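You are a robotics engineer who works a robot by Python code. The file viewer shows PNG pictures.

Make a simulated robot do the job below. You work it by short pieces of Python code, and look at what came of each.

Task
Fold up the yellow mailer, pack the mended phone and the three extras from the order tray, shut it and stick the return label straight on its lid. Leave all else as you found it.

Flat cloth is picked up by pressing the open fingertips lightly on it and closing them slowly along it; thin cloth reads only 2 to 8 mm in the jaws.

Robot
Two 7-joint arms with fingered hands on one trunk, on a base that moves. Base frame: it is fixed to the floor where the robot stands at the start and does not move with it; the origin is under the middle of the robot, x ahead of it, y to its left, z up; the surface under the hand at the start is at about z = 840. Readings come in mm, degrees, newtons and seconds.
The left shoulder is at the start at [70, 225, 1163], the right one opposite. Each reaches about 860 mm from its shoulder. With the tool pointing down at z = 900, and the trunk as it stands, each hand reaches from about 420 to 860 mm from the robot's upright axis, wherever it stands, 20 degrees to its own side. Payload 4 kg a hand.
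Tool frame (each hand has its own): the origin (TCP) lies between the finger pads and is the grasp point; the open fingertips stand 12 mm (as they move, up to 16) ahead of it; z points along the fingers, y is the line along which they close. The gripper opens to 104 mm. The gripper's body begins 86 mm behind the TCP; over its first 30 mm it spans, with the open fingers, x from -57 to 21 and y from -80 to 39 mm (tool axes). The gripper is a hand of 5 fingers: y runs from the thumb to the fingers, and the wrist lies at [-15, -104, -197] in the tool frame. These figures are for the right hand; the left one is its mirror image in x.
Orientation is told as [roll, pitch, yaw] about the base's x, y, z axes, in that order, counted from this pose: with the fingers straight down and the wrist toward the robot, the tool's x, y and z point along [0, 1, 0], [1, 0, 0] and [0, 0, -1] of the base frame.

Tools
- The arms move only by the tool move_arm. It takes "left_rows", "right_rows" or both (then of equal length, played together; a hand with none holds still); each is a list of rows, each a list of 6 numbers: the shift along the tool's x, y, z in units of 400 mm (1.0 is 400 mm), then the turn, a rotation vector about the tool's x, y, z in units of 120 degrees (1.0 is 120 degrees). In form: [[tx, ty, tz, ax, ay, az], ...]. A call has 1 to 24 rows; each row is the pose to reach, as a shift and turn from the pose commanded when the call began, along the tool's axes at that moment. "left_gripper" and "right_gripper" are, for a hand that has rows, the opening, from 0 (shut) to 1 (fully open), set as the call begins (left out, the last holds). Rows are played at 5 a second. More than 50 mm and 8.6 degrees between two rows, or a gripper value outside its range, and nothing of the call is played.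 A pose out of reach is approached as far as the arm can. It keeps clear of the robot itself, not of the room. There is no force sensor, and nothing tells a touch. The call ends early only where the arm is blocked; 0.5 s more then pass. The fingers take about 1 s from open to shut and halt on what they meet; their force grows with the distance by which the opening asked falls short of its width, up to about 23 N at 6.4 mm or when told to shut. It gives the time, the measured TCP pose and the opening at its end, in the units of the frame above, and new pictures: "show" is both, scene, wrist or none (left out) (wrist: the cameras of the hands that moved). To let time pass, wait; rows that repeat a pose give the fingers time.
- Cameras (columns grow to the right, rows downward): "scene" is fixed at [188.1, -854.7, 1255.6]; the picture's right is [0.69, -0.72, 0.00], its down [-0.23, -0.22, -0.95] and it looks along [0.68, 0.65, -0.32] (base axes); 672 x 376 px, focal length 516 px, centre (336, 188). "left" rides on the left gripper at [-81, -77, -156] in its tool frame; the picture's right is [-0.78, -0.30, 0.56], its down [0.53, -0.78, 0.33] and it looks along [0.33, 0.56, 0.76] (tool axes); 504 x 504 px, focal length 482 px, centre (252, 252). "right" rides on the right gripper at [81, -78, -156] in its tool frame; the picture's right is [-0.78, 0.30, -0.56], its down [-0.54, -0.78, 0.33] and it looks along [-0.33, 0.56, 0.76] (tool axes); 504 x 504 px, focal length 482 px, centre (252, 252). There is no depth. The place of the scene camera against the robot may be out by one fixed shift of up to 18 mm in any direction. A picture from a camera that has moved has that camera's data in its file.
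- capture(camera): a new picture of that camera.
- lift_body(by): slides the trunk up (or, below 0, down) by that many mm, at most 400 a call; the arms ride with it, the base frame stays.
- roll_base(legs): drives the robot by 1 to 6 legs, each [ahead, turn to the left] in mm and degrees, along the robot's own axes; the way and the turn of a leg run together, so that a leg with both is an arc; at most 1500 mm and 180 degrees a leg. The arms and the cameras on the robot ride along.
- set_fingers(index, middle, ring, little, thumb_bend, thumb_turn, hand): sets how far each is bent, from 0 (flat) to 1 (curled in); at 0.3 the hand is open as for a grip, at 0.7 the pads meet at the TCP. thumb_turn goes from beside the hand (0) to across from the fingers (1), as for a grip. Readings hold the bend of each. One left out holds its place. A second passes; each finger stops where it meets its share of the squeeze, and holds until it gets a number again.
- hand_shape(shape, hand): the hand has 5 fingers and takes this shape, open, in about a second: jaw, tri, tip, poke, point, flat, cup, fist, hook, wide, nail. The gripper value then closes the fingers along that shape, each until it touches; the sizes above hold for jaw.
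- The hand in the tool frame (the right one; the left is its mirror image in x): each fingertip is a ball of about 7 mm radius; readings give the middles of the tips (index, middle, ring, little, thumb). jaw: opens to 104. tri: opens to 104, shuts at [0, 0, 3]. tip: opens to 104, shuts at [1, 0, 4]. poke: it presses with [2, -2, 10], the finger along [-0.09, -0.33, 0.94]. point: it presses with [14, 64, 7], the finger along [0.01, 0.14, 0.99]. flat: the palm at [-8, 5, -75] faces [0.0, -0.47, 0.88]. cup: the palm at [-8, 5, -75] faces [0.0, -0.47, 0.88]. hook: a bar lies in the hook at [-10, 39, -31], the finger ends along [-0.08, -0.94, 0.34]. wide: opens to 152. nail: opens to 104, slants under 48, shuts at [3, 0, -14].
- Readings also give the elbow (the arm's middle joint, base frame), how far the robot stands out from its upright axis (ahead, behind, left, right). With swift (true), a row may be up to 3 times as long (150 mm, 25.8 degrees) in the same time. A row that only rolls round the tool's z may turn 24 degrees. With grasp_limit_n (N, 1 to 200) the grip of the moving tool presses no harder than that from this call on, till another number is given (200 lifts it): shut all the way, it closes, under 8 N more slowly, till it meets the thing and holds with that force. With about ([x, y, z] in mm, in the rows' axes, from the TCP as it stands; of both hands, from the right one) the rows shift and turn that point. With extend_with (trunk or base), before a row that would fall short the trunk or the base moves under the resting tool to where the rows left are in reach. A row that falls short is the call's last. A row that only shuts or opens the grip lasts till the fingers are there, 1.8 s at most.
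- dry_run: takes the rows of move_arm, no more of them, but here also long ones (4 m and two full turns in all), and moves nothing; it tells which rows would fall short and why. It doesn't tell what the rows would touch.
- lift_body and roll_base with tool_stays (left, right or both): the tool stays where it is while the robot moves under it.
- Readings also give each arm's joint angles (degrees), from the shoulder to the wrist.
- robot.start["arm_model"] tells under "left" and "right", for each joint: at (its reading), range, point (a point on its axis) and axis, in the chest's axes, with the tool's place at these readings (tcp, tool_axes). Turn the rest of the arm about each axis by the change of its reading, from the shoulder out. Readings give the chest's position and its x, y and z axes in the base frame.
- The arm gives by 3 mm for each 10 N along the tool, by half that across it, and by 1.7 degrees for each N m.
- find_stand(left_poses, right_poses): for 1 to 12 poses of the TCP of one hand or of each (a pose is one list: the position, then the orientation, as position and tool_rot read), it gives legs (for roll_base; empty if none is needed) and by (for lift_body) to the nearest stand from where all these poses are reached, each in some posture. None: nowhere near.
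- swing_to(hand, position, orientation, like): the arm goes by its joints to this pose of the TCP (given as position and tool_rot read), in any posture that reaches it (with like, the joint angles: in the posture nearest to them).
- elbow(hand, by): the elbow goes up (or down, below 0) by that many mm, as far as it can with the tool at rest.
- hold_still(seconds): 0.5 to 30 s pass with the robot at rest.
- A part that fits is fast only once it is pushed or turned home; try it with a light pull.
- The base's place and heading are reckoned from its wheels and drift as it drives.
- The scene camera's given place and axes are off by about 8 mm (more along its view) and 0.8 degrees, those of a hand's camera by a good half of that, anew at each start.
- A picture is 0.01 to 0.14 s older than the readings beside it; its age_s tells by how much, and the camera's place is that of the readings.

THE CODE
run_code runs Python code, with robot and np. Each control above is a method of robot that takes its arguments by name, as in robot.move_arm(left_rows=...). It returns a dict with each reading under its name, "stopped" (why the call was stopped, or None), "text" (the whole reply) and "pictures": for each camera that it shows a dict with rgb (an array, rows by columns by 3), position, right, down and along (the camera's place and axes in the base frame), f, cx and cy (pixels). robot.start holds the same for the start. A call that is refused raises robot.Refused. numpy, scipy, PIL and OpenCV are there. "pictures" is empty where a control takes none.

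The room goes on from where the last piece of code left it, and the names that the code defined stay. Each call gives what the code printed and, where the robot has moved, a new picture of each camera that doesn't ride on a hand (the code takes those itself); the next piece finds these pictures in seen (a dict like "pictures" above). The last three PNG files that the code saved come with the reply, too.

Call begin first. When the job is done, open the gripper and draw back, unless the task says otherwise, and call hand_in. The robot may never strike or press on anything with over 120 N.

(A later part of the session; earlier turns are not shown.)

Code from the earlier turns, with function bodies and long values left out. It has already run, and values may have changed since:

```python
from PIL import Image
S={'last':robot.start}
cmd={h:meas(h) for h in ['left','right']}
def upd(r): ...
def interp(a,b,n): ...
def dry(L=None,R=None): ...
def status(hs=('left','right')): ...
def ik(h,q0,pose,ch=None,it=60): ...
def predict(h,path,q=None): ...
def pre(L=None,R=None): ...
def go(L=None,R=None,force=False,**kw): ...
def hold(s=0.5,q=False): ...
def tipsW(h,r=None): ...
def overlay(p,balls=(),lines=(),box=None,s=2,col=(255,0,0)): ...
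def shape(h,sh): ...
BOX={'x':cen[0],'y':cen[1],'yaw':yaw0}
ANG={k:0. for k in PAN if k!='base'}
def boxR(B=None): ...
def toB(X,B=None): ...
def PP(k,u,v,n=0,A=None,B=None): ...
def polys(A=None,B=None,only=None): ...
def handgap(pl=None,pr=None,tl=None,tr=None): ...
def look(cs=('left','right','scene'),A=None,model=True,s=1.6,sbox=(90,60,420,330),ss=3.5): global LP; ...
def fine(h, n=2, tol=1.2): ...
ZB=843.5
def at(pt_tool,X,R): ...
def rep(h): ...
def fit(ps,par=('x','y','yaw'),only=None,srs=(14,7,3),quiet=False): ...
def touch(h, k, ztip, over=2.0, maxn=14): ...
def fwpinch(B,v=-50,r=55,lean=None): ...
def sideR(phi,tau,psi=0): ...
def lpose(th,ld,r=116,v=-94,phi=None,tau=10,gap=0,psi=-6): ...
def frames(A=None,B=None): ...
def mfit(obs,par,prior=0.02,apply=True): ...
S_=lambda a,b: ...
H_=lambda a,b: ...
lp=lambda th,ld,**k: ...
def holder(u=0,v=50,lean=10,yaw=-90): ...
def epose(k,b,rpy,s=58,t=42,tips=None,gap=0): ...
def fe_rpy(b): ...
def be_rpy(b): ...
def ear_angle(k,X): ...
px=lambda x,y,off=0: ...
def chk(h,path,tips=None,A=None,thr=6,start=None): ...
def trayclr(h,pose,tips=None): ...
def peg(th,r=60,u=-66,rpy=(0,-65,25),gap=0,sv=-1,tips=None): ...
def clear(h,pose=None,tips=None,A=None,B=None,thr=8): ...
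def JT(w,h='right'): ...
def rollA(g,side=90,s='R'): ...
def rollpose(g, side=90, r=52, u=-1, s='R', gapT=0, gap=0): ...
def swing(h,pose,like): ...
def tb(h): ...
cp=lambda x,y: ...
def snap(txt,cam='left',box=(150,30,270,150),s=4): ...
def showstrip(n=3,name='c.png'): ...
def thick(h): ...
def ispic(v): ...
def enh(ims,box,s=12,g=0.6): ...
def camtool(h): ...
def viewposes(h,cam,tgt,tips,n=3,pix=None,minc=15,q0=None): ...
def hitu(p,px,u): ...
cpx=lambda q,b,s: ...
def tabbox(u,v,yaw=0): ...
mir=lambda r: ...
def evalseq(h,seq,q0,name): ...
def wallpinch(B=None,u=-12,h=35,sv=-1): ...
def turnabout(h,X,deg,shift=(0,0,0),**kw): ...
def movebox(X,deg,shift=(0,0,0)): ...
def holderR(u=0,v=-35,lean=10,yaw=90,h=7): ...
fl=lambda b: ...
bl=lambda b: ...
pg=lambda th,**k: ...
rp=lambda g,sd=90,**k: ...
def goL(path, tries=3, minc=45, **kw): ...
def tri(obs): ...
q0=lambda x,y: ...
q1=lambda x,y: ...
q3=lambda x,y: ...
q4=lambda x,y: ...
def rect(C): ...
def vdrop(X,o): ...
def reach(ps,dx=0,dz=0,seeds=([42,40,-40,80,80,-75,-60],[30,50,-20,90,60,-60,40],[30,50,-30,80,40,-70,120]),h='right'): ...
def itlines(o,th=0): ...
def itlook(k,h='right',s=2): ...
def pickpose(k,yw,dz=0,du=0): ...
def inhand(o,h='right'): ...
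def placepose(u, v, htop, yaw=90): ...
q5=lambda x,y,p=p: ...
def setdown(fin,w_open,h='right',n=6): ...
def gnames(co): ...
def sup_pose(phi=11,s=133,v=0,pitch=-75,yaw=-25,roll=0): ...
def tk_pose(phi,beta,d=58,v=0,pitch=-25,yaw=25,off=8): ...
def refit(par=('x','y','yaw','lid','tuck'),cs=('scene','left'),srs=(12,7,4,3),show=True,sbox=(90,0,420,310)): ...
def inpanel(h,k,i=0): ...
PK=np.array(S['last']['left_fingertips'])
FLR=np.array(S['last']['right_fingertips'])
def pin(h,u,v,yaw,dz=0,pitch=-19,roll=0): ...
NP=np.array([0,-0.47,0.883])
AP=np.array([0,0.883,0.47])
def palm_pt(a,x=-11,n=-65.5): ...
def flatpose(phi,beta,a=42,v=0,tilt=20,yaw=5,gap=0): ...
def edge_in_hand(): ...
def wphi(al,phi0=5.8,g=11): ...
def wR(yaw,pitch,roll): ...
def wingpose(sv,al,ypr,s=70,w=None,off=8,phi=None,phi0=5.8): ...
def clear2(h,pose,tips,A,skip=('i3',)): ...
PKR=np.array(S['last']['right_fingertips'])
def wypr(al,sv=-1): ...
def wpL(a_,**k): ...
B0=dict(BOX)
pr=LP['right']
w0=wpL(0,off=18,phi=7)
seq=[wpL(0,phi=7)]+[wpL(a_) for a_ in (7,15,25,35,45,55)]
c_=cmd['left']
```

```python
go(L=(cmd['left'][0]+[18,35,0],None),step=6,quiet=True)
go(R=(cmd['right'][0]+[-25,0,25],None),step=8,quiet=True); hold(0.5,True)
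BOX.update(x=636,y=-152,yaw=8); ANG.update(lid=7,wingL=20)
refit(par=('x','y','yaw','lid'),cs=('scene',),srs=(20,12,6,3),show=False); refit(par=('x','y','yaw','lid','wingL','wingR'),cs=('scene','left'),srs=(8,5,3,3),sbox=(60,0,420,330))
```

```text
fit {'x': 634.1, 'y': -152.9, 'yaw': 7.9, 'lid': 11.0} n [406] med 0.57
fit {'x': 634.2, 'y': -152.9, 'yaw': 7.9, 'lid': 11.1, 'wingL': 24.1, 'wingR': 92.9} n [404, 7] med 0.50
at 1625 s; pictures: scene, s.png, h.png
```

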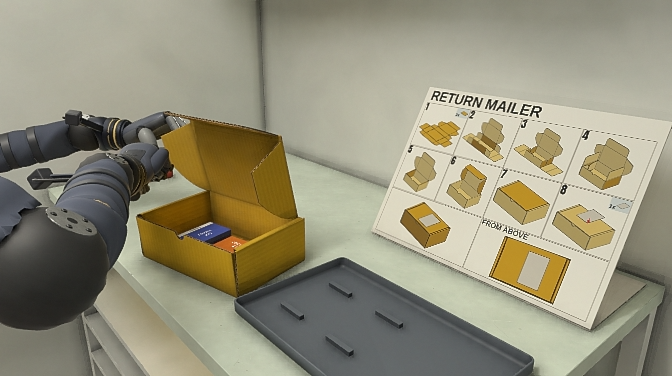

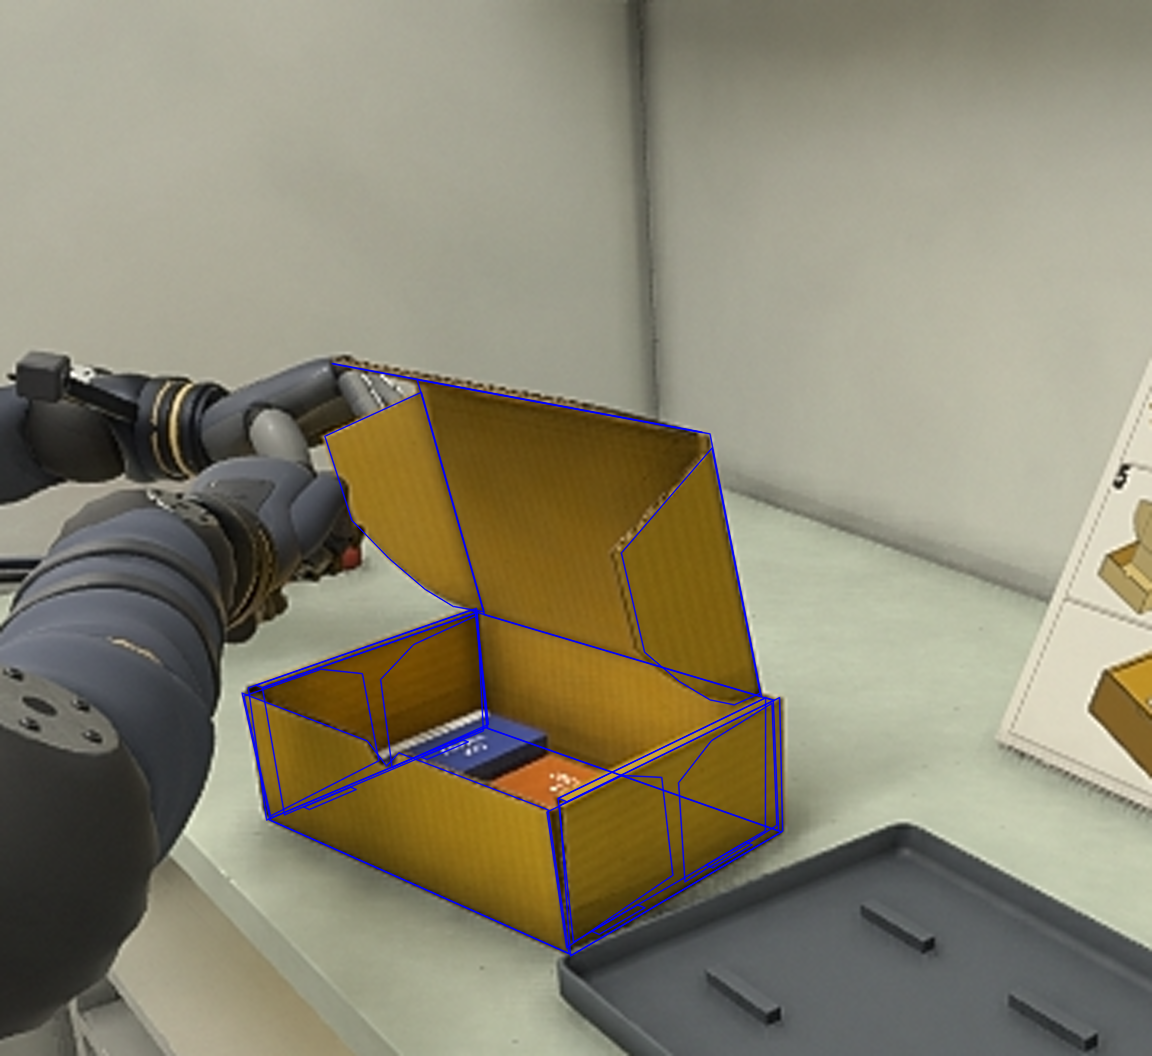

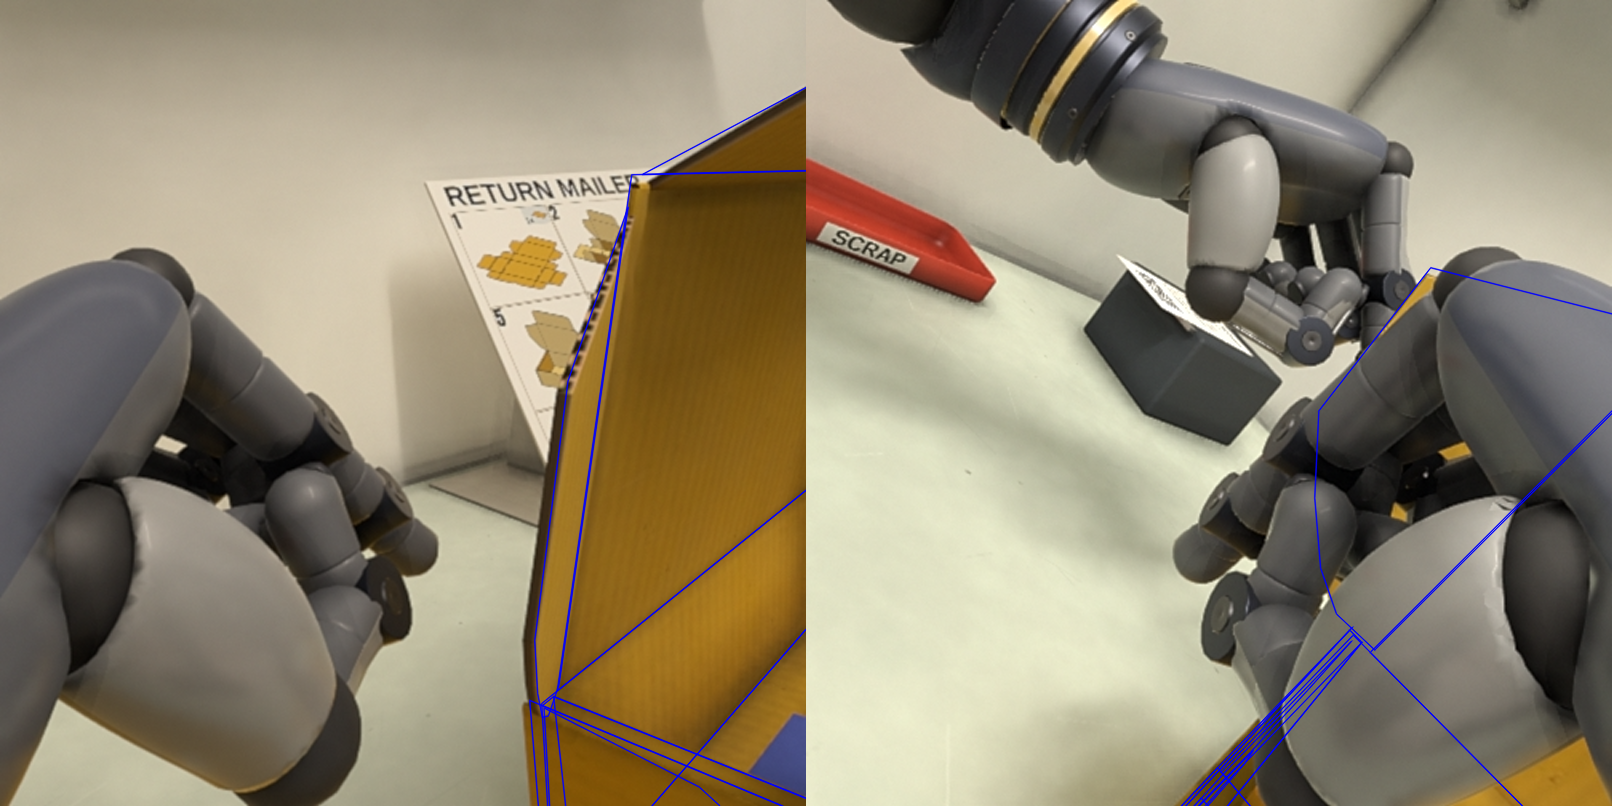

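```python
ANG.update(wingR=95)
FLL=FLR.copy(); FLL[:,0]*=-1
def handR(f,n):
    f=np.array(f,float); f/=np.linalg.norm(f); n=np.array(n,float); n-=f*(n@f); n/=np.linalg.norm(n)
    Tm=np.stack([np.cross(AP,NP),AP,NP],1); Tm/=np.linalg.norm(Tm,axis=0); return boxR()@np.stack([np.cross(f,n),f,n],1)@Tm.T
def flatL(al,phi=9,gam=-12,a=57,s=90,gap=0,dip=0):
    g=np.radians(gam); R=handR([np.cos(g),np.sin(g),-np.tan(np.radians(dip))],[np.sin(g),-np.cos(g),0])
    P,R=at(palm_pt(a,x=11,n=-63+gap),PP('wingL',153+s,174.5,-1,{'lid':phi,'wingL':al}),R)
    if al>60:   # let the finger tips take over: shift outward until they just touch the face
        F=frames({'lid':phi,'wingL':al})['wingL']; d=((P+FLL[:3]@R.T-F[1])@F[0])[:,2].max()+8+gap
        if d>0: P=P-F[0][:,2]*d
    return P,R
hp=pin('right',-45,-115,45,pitch=-30)
print(clear('right',hp,PKR,{'lid':20},thr=30)); o=predict('right',interp(cmd['right'],hp,14)); print(o[-1][0].round(),round(o[-1][1],1),o[-1][2].round())
q=np.array(S['last']['left_joint angles'])
for a_ in (24,35,50,65,80,95,105,113):
    ps=flatL(a_); q,e,el,wr=ik('left',q,ps); print(a_,ps[0].round(),q.round(),round(e,1),el.round(),wr.round(),handgap(ps,hp,FLL,PKR),clear('left',ps,FLL,{'lid':9,'wingL':a_},thr=25))
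```

```text
{'feR': ('i3', 2.4), 'sideR': ('i3', 0.4), 'spR': ('i3', 0.0), 'inR': ('i3', 0.6), 'wingR': ('m1', 5.1)}
[  78.   69. -108.   91.    2.   27.   70.] 0.0 [ 250. -528. 1205.]
24 [ 582.  -40. 1015.] [ -6. -14. -13. 112.  37. -28.  41.] 0.0 [108. 139. 921.] [ 406.   98. 1000.] (277, 'l3', 'i2') {'wingL': ('r3', 3.4)}
35 [ 571.  -47. 1013.] [ -8. -15. -14. 112.  36. -28.  41.] 0.0 [ 98. 135. 923.] [396.  90. 998.] (269, 'l3', 'i2') {'wingL': ('r3', 3.4)}
50 [ 560.  -61. 1010.] [-10. -16. -16. 113.  35. -26.  40.] 0.0 [ 86. 127. 926.] [385.  77. 995.] (255, 'l3', 'i2') {'wingL': ('r3', 2.5)}
65 [ 553.  -76. 1009.] [-11. -18. -18. 112.  33. -25.  39.] 0.0 [ 79. 118. 930.] [377.  62. 994.] (239, 'r3', 'i1') {'wingL': ('r3', -0.0)}
80 [ 550.  -90. 1008.] [-12. -19. -19. 111.  32. -24.  38.] 0.0 [ 75. 109. 934.] [374.  48. 993.] (225, 'r3', 'i1') {'wingL': ('r3', 0.0)}
95 [ 549. -100. 1007.] [-12. -21. -20. 110.  31. -23.  38.] 0.0 [ 74. 102. 937.] [373.  37. 992.] (214, 'r3', 'i1') {'sideL': ('l3', 23.6), 'spL': ('l3', 23.6), 'inL': ('l3', 24.3), 'wingL': ('m3', 0.0)}
105 [ 548. -108. 1007.] [-12. -21. -20. 109.  30. -22.  37.] 0.1 [ 74.  97. 939.] [373.  30. 992.] (207, 'r3', 'i1') {'sideL': ('l3', 23.9), 'spL': ('l3', 23.3), 'inL': ('l3', 23.3), 'wingL': ('m3', 0.0)}
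113 [ 549. -115. 1007.] [-12. -22. -21. 109.  29. -22.  37.] 0.1 [ 75.  92. 940.] [373.  23. 992.] (200, 'r3', 'i1') {'sideL': ('l3', 24.0), 'spL': ('l3', 23.8), 'inL': ('l3', 23.9), 'wingL': ('m3', 0.0)}
at 1625 s; pictures: none, as the robot has not moved
```

```python
hp=pin('right',-48,-115,30,pitch=-38); print(clear('right',hp,PKR,{'lid':18},thr=30))
pth=[pin('right',-95,60,45,dz=50,pitch=-40),pin('right',-85,-100,30,dz=45,pitch=-38),pin('right',-50,-115,30,dz=25,pitch=-38)]
print(chk('right',pth,PKR,thr=20)); pre(R=pth)
go(R=pth); fine('right')
lq=(cmd['left'][0]+[-20,50,10],None); lq2=(np.array([600,110,1010.]),flatL(24,gam=-22,dip=12)[1])
print(chk('left',[lq,lq2],PK,thr=25),clear('left',lq2,JT(104,'left'),thr=50),clear('left',lq2,FLL,thr=50))
goL([lq,lq2],minc=55)
shape('left','flat'); hold(0.5,True); FLL=np.array(S['last']['left_fingertips']); print(FLL)
r=dry(L=[flatL(24,gam=-22,dip=12,gap=20)]+[flatL(a_,gam=-22,dip=12) for a_ in (24,50,80,113)])
```

```text
{'front': ('t2', 24.6), 'feR': ('i3', 2.4), 'sideR': ('i3', 0.4), 'spR': ('i3', 0.0), 'inR': ('i3', 0.6), 'wingR': ('m1', 18.5)}
{'hand': (77, 't2', 'm1')}
pred right J [ 32.  74. -57. 104.   3.   9.  64.] maxerr 0.1 elbow [ 184. -539. 1155.] 
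right pos [ 602.7 -276.8  956. ] rpy [  0.4 -38.   38.1] w 0.1 err [ 2.8  1.  -0.4] 0.5° J [ 35  74 -60 103   5  10  63]
  elbows [292. 327. 977.] [ 190. -538. 1157.] wallclr 101 chest [  50.   -2. 1240.] t 1627.3
{'hand': (288, 'i3', 'i2')} {} {}
left pos [ 602.6  109.  1013. ] rpy [-84.   10.6  14.6] w 0.0 err [ 2.6 -1.   3. ] 0.3° J [  5  18  -4 111  62 -44  56]
  elbows [169. 323. 930.] [ 181. -539. 1157.] wallclr 117 chest [  50.   -0. 1243.] t 1632.6
[[-12.1  96.2 -23.8]
 [ 11.2 106.4 -20.3]
 [ 33.3  98.1 -24. ]
 [ 55.3  75.3 -35.6]
 [-40.5  57.1 -46.8]]
every row is in reach
left fingertips at the last pose, as now bent (base frame): [[632.0, -56.0, 1015.0], [638.0, -56.0, 991.0], [625.0, -53.0, 972.0], [596.0, -45.0, 956.0], [595.0, -45.0, 1053.0]]
at 1634 s; pictures: scene
```

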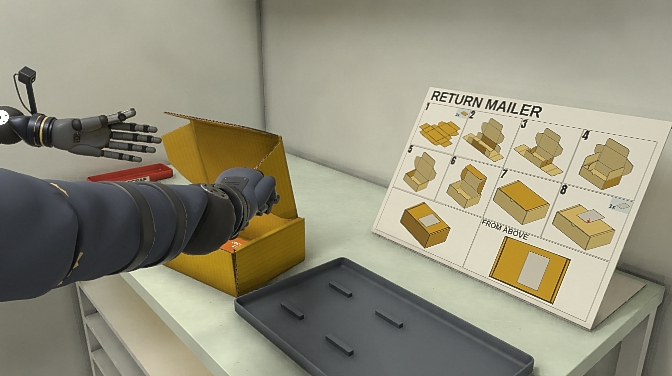

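```python
KW=dict(gam=-22,dip=12)
go(R=pin('right',-48,-115.5,30,dz=7,pitch=-38),step=12,quiet=True); fine('right')
f0=flatL(24,phi=11,gap=15,**KW); print(chk('left',[f0],FLL,thr=25)); goL(f0,minc=50); fine('left')
look(sbox=(60,0,420,330),ss=3.0)
B0=dict(BOX); pr=LP['right']; fit([pr],par=('x','y'),srs=(16,8,4)); print(toB(tipsW('right')[0]).round(1),toB(pr['position']).round())
Image.fromarray(overlay(pr,lines=polys(),balls=[tipsW('right')[0]],box=(60,250,360,504),s=4)).save('z.png'); BOX.update(B0)
```

```text
{'hand': (297, 'r3', 'i2'), 'wingL': ('r3', 12.3)}
left pos [ 577.1  -18.8 1028.6] rpy [-84.   10.6  14.6] w 0.0 err [ 0.5 -3.9  3.8] 0.3° J [  7  10 -22 117  31 -41  80]
  elbows [183. 276. 919.] [ 186. -533. 1144.] wallclr 162 chest [  49.    0. 1242.] t 1637.5
fit {'x': 632.1, 'y': -155.7} n [93] med 1.27
[ -45.7 -115.    92.3] [-216. -121.  165.]
at 1639 s; pictures: scene, s.png, h.png, z.png
```

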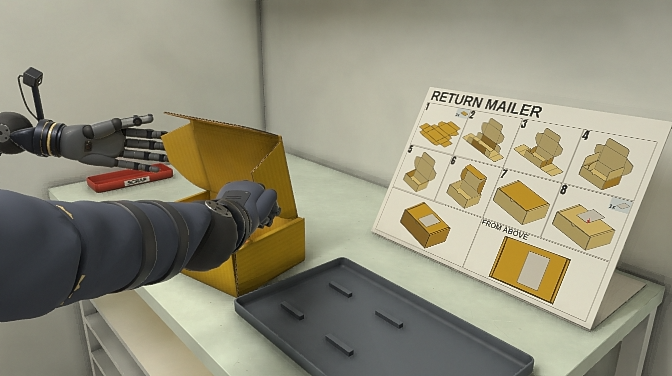

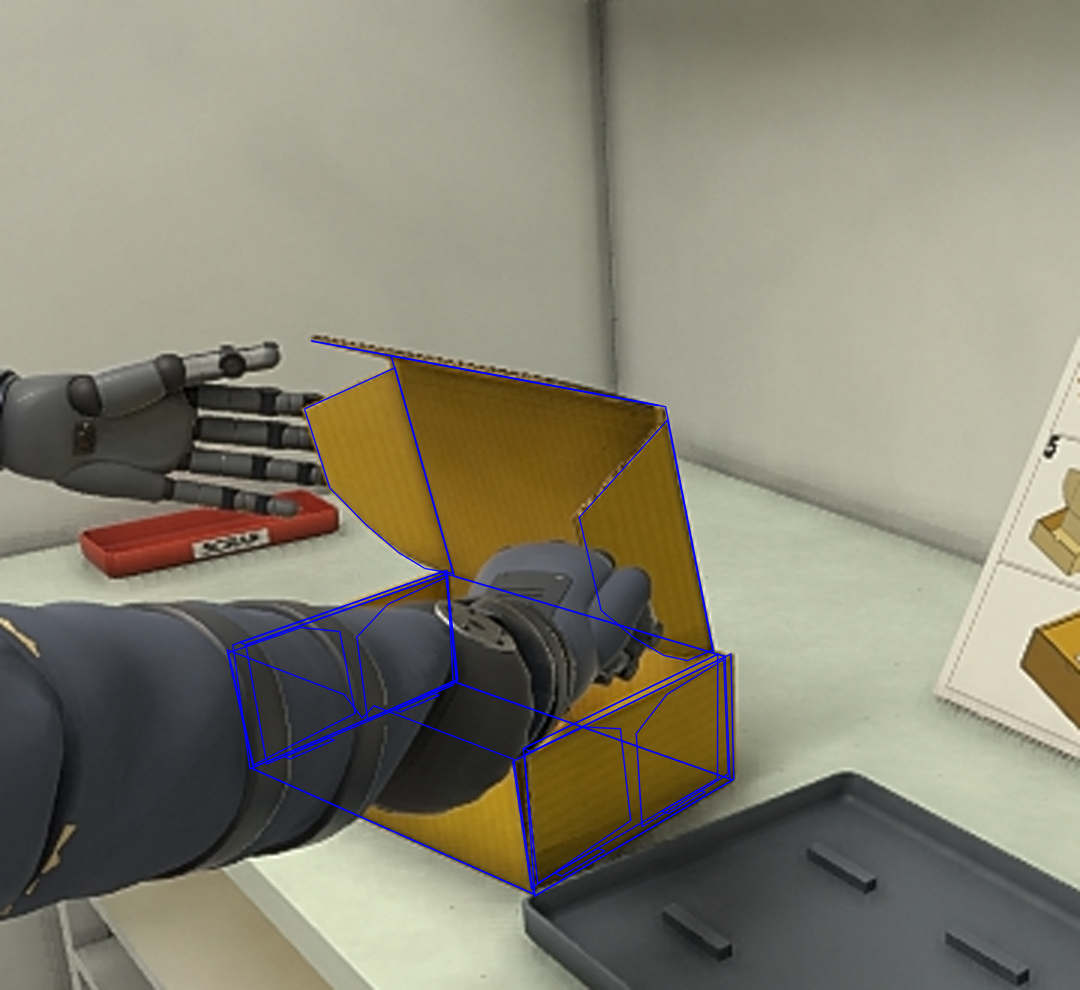

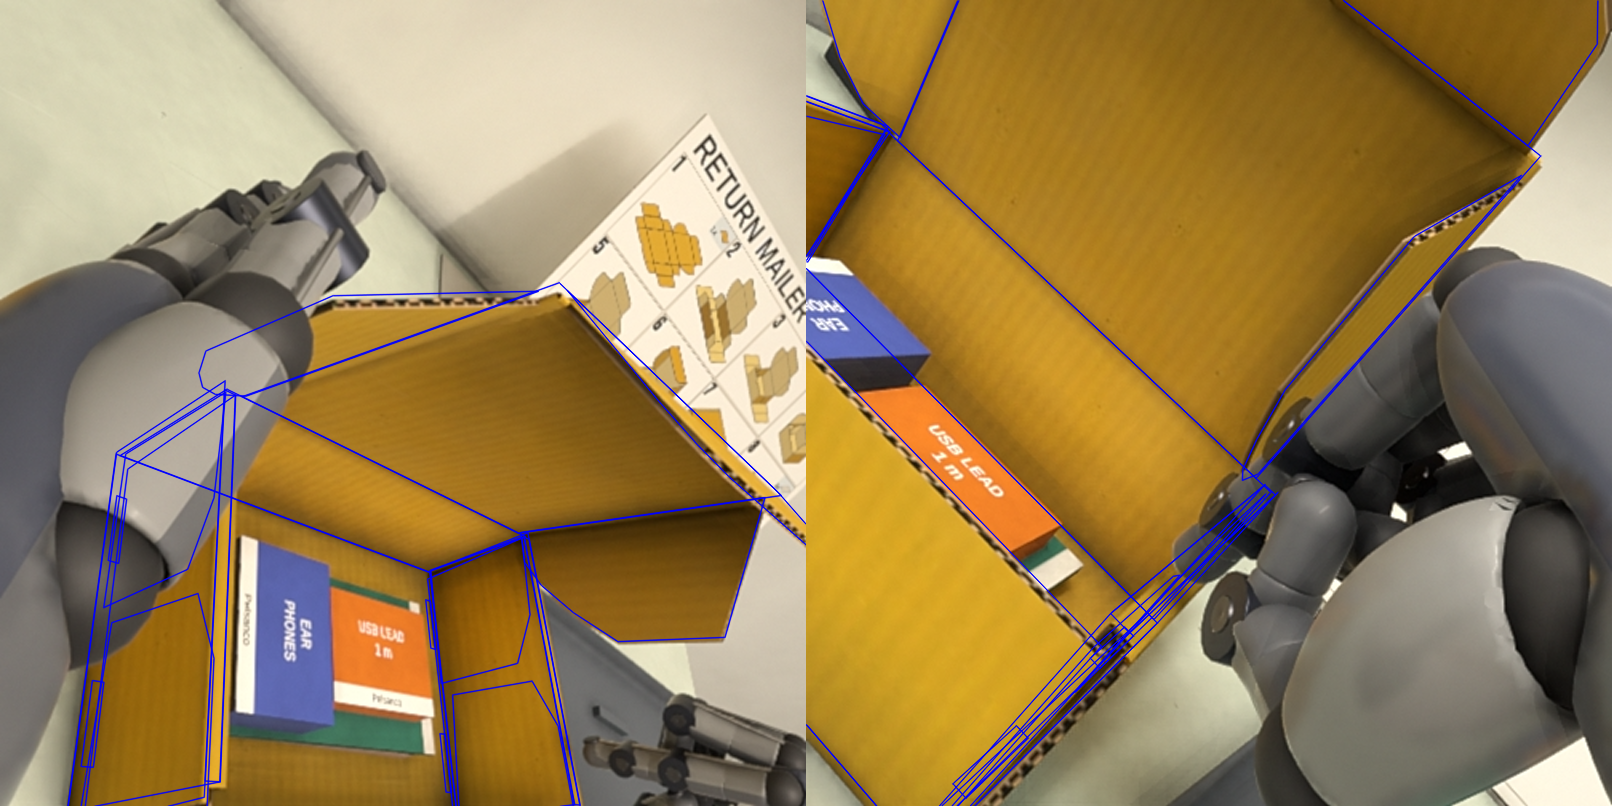

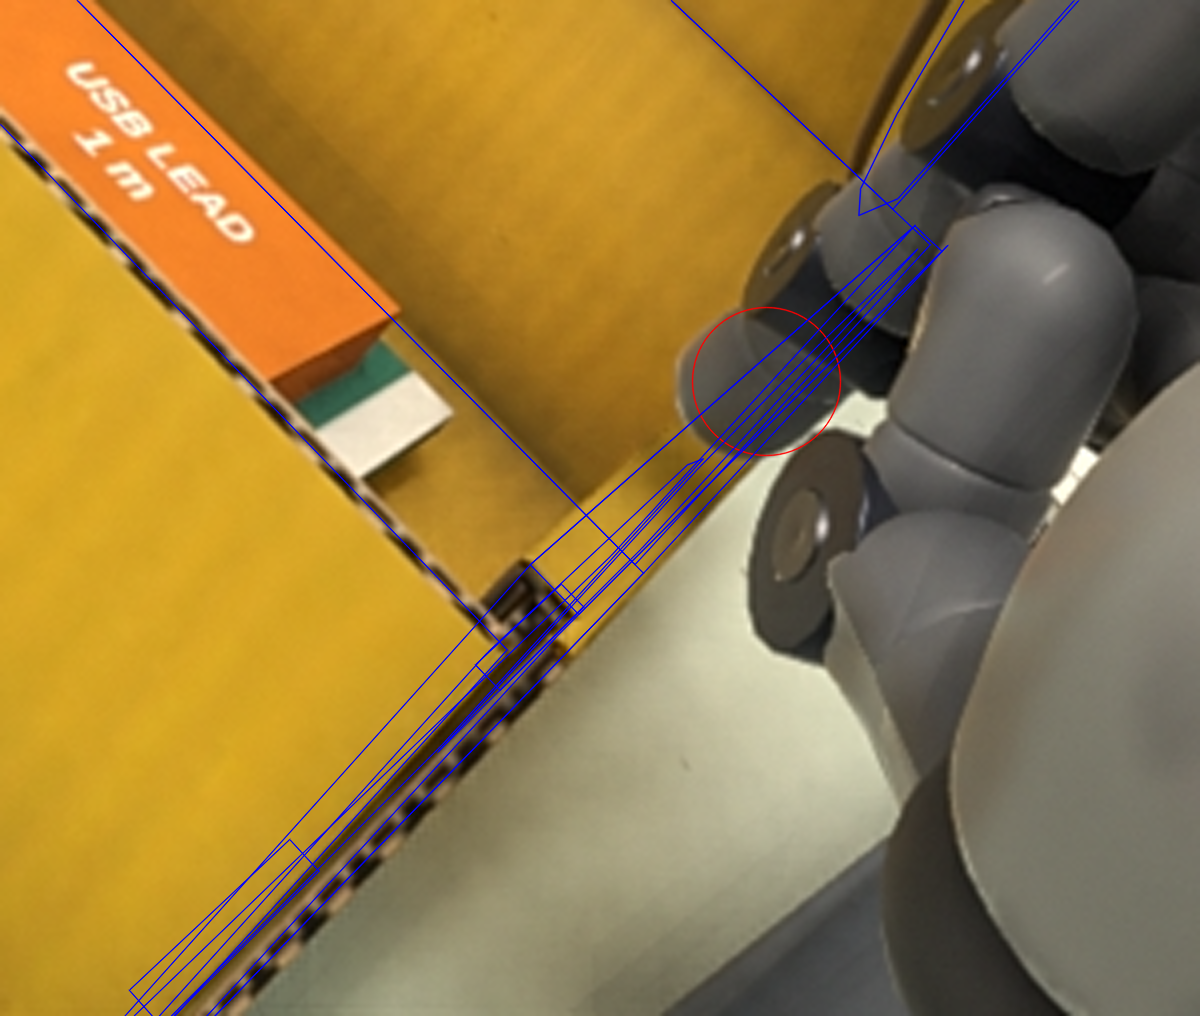

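```python
go(R=(cmd['right'][0]+boxR()@np.array([0,-1.3,-2.]),None),quiet=True)
touch('right',0,ZB+84,over=7)
seq=[flatL(24,phi=11,gap=4,**KW)]+[flatL(a_,phi=p_,gap=-1,**KW) for a_,p_ in ((26,11),(35,10),(45,9),(55,9),(65,9))]
go(L=seq,step=5); rep('left'); rep('right')
ANG.update(lid=10,wingL=60); look(sbox=(60,0,420,330),ss=3.0)
```

```text
right tips box [[-46.5, -117.6, 80.5], [-76.3, -130.0, 112.1]] tool [2.4, 2.6, 4.0] [6.4, -2.8, -40.7] lag [ 0.1 -1.2  5. ]
left pos [ 548.3  -60.4 1021.3] rpy [-84.4  10.5  14.7] w 0.0 err [0.4 2.7 0.8] 0.3° J [  7  11 -32 118  16 -38  94]
  elbows [172. 278. 918.] [ 187. -529. 1134.] wallclr 161 chest [4.800e+01 1.000e+00 1.242e+03] t 1645.8
left tips box [[21.6, 137.3, 174.4], [-13.4, 153.4, 211.5]] tool [-12.1, 96.2, -23.8] [-40.5, 57.1, -46.8] lag [0.4 2.7 0.8]
right tips box [[-49.1, -116.4, 81.1], [-76.7, -127.7, 113.4]] tool [2.7, 0.3, 3.0] [6.4, -2.8, -40.7] lag [-0.6  0.9  6.3]
at 1646 s; pictures: scene, s.png, h.png
```

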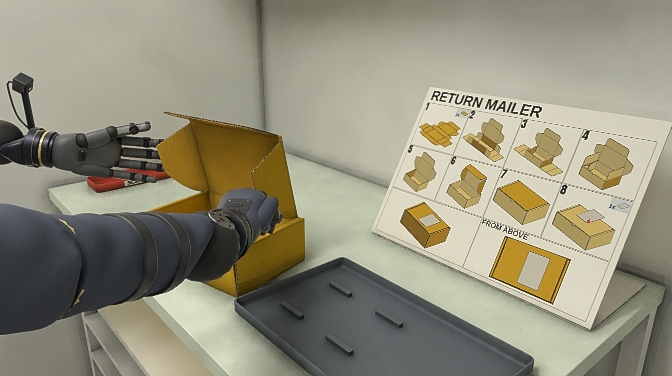

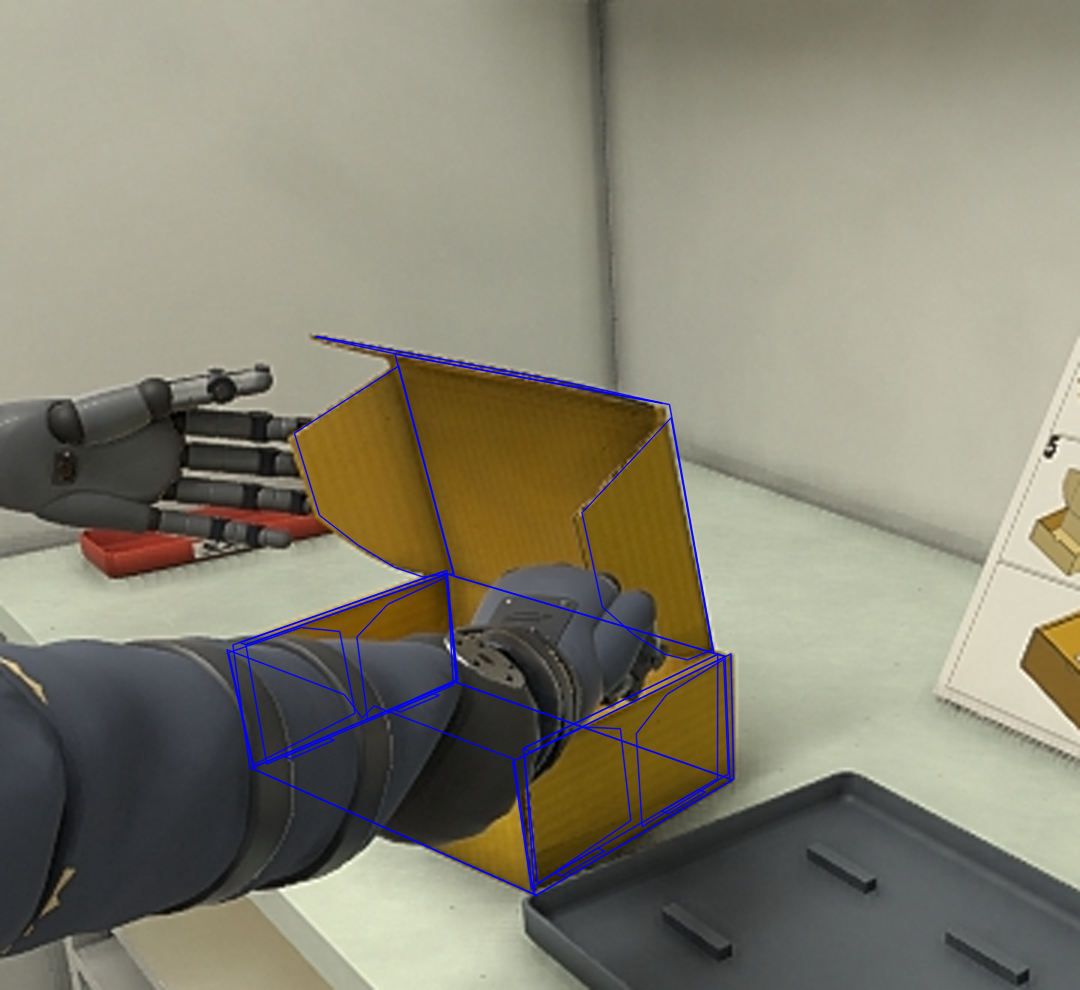

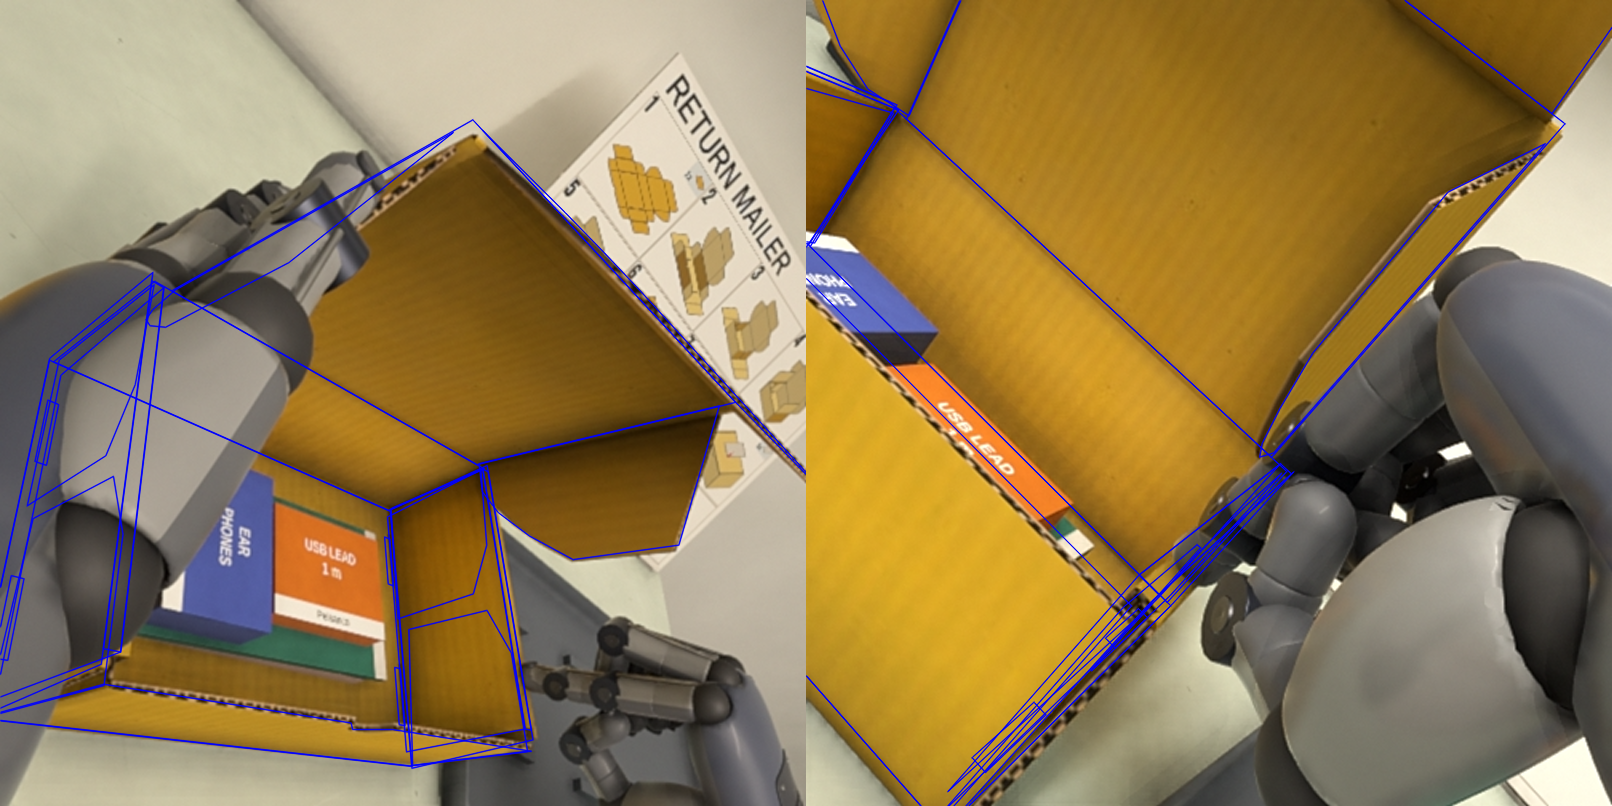

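```python
seq=[flatL(a_,phi=10,gap=-1,**KW) for a_ in (75,85,95,105,113)]
go(L=seq,step=5); rep('left'); rep('right')
ANG.update(lid=10,wingL=108); look(sbox=(60,0,420,330),ss=3.0); print([inpanel('left','wingL',i) for i in range(3)])
```

```text
left pos [ 542.   -99.4 1017.9] rpy [-84.6  10.6  15. ] w 95.7 err [1.7 4.  1. ] 0.7° J [  6   6 -36 116   7 -38  98]
  elbows [172. 248. 914.] [ 186. -529. 1136.] wallclr 192 chest [  48.   -0. 1240.] t 1648.5
left tips box [[9.4, 100.7, 169.8], [-25.3, 116.1, 207.9]] tool [-11.1, 96.1, -24.4] [-40.5, 57.1, -46.8] lag [1.7 4.  1. ]
right tips box [[-48.4, -117.2, 81.4], [-77.2, -127.9, 113.1]] tool [1.5, 1.2, 3.0] [6.4, -2.8, -40.7] lag [-1.   0.7  6. ]
[array([257.4, 152.4,  -8.1]), array([232.9, 150.8,  -6.8]), array([215.6, 166. , -15.6])]
at 1649 s; pictures: scene, s.png, h.png
```

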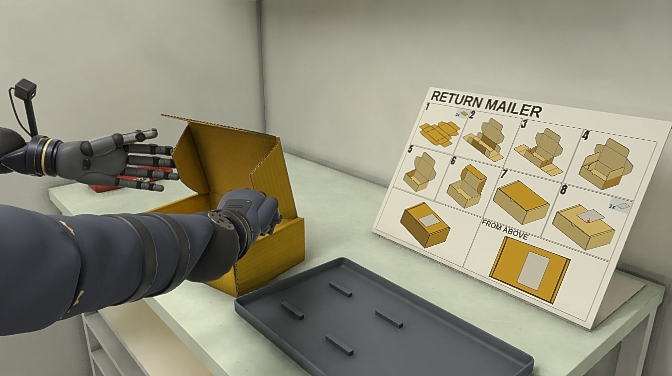

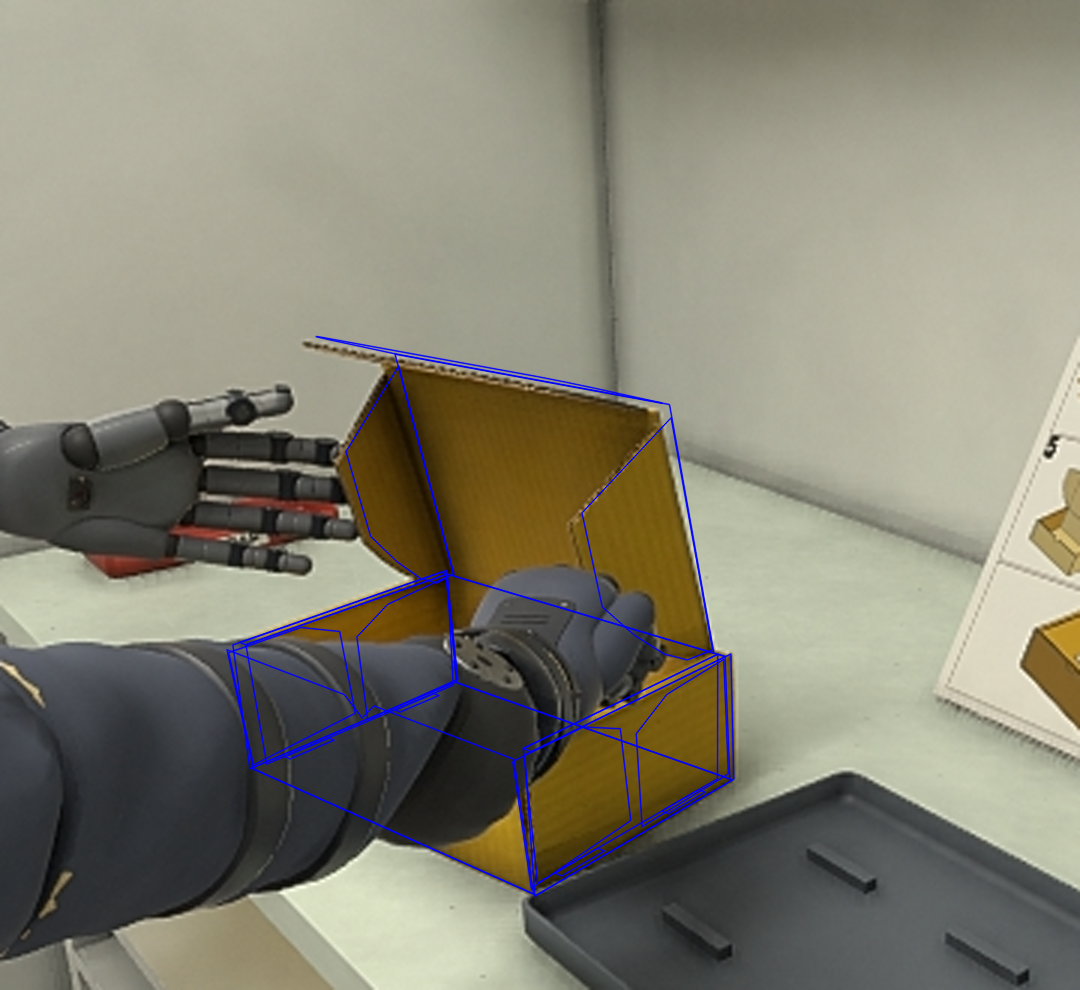

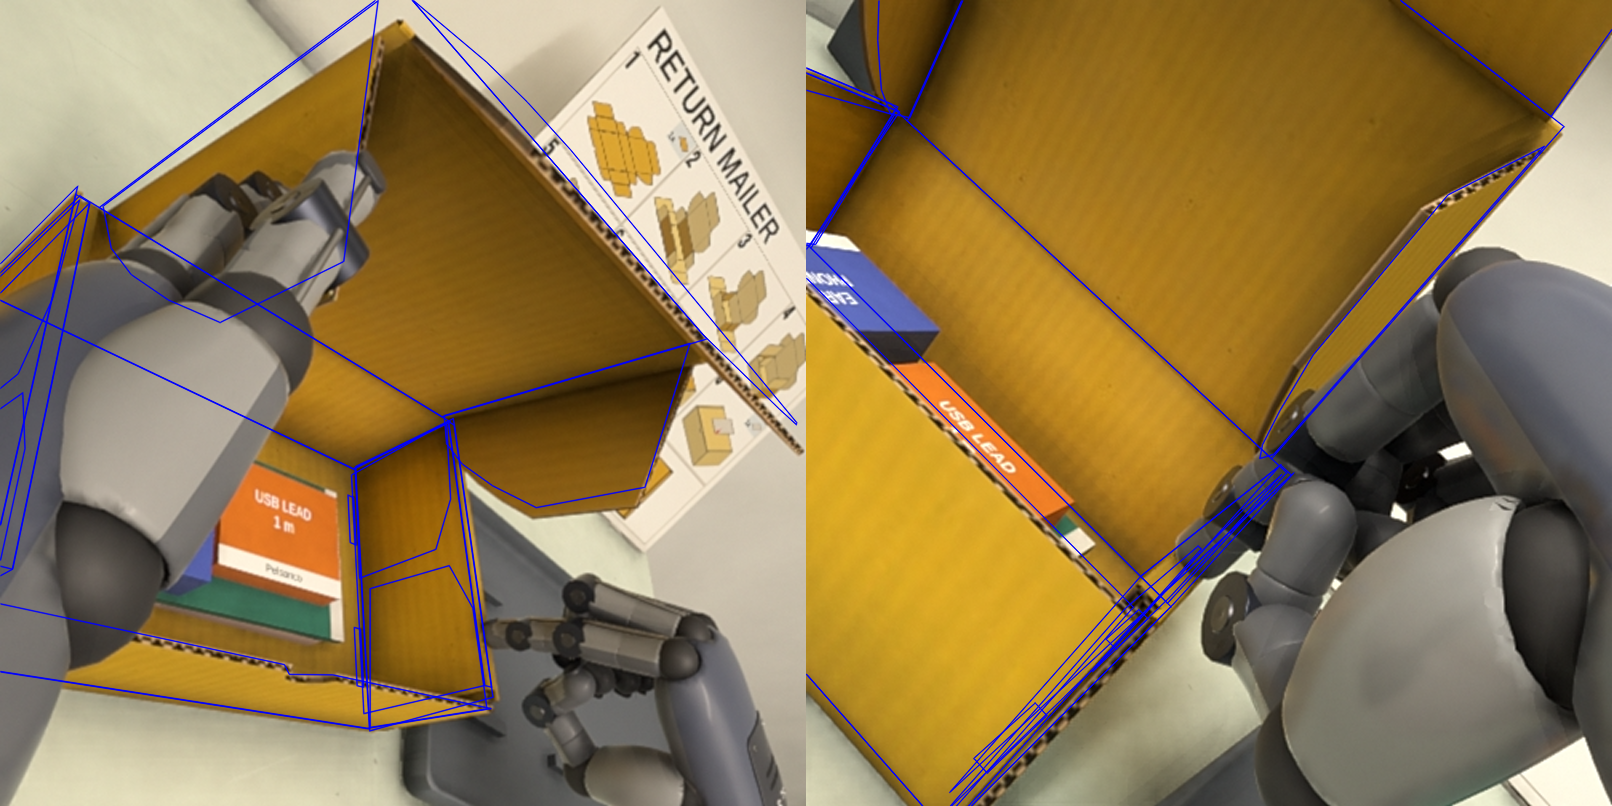

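```python
print(toB(LP['left']['position']).round())
go(L=flatL(119,phi=10,gap=-1,**KW),step=3,quiet=True); hold(12,True); rep('left')
go(L=[flatL(a_,phi=10,gap=g_,**KW) for a_,g_ in ((105,0),(90,2),(85,12))],step=6,quiet=True)
go(L=(cmd['left'][0]+boxR()@np.array([-45,0,0.]),None),step=15,quiet=True); hold(2,True)
ANG.update(lid=11,wingL=90); look(sbox=(60,0,420,330),ss=3.0); print(toB(LP['left']['position']).round())
```

```text
[-162.  200.  281.]
left tips box [[7.2, 95.0, 168.7], [-26.6, 109.4, 205.9]] tool [-11.6, 95.2, -25.7] [-40.5, 57.1, -46.8] lag [ 0.3  3.  -1.1]
[-196.  235.  279.]
at 1668 s; pictures: scene, s.png, h.png
```

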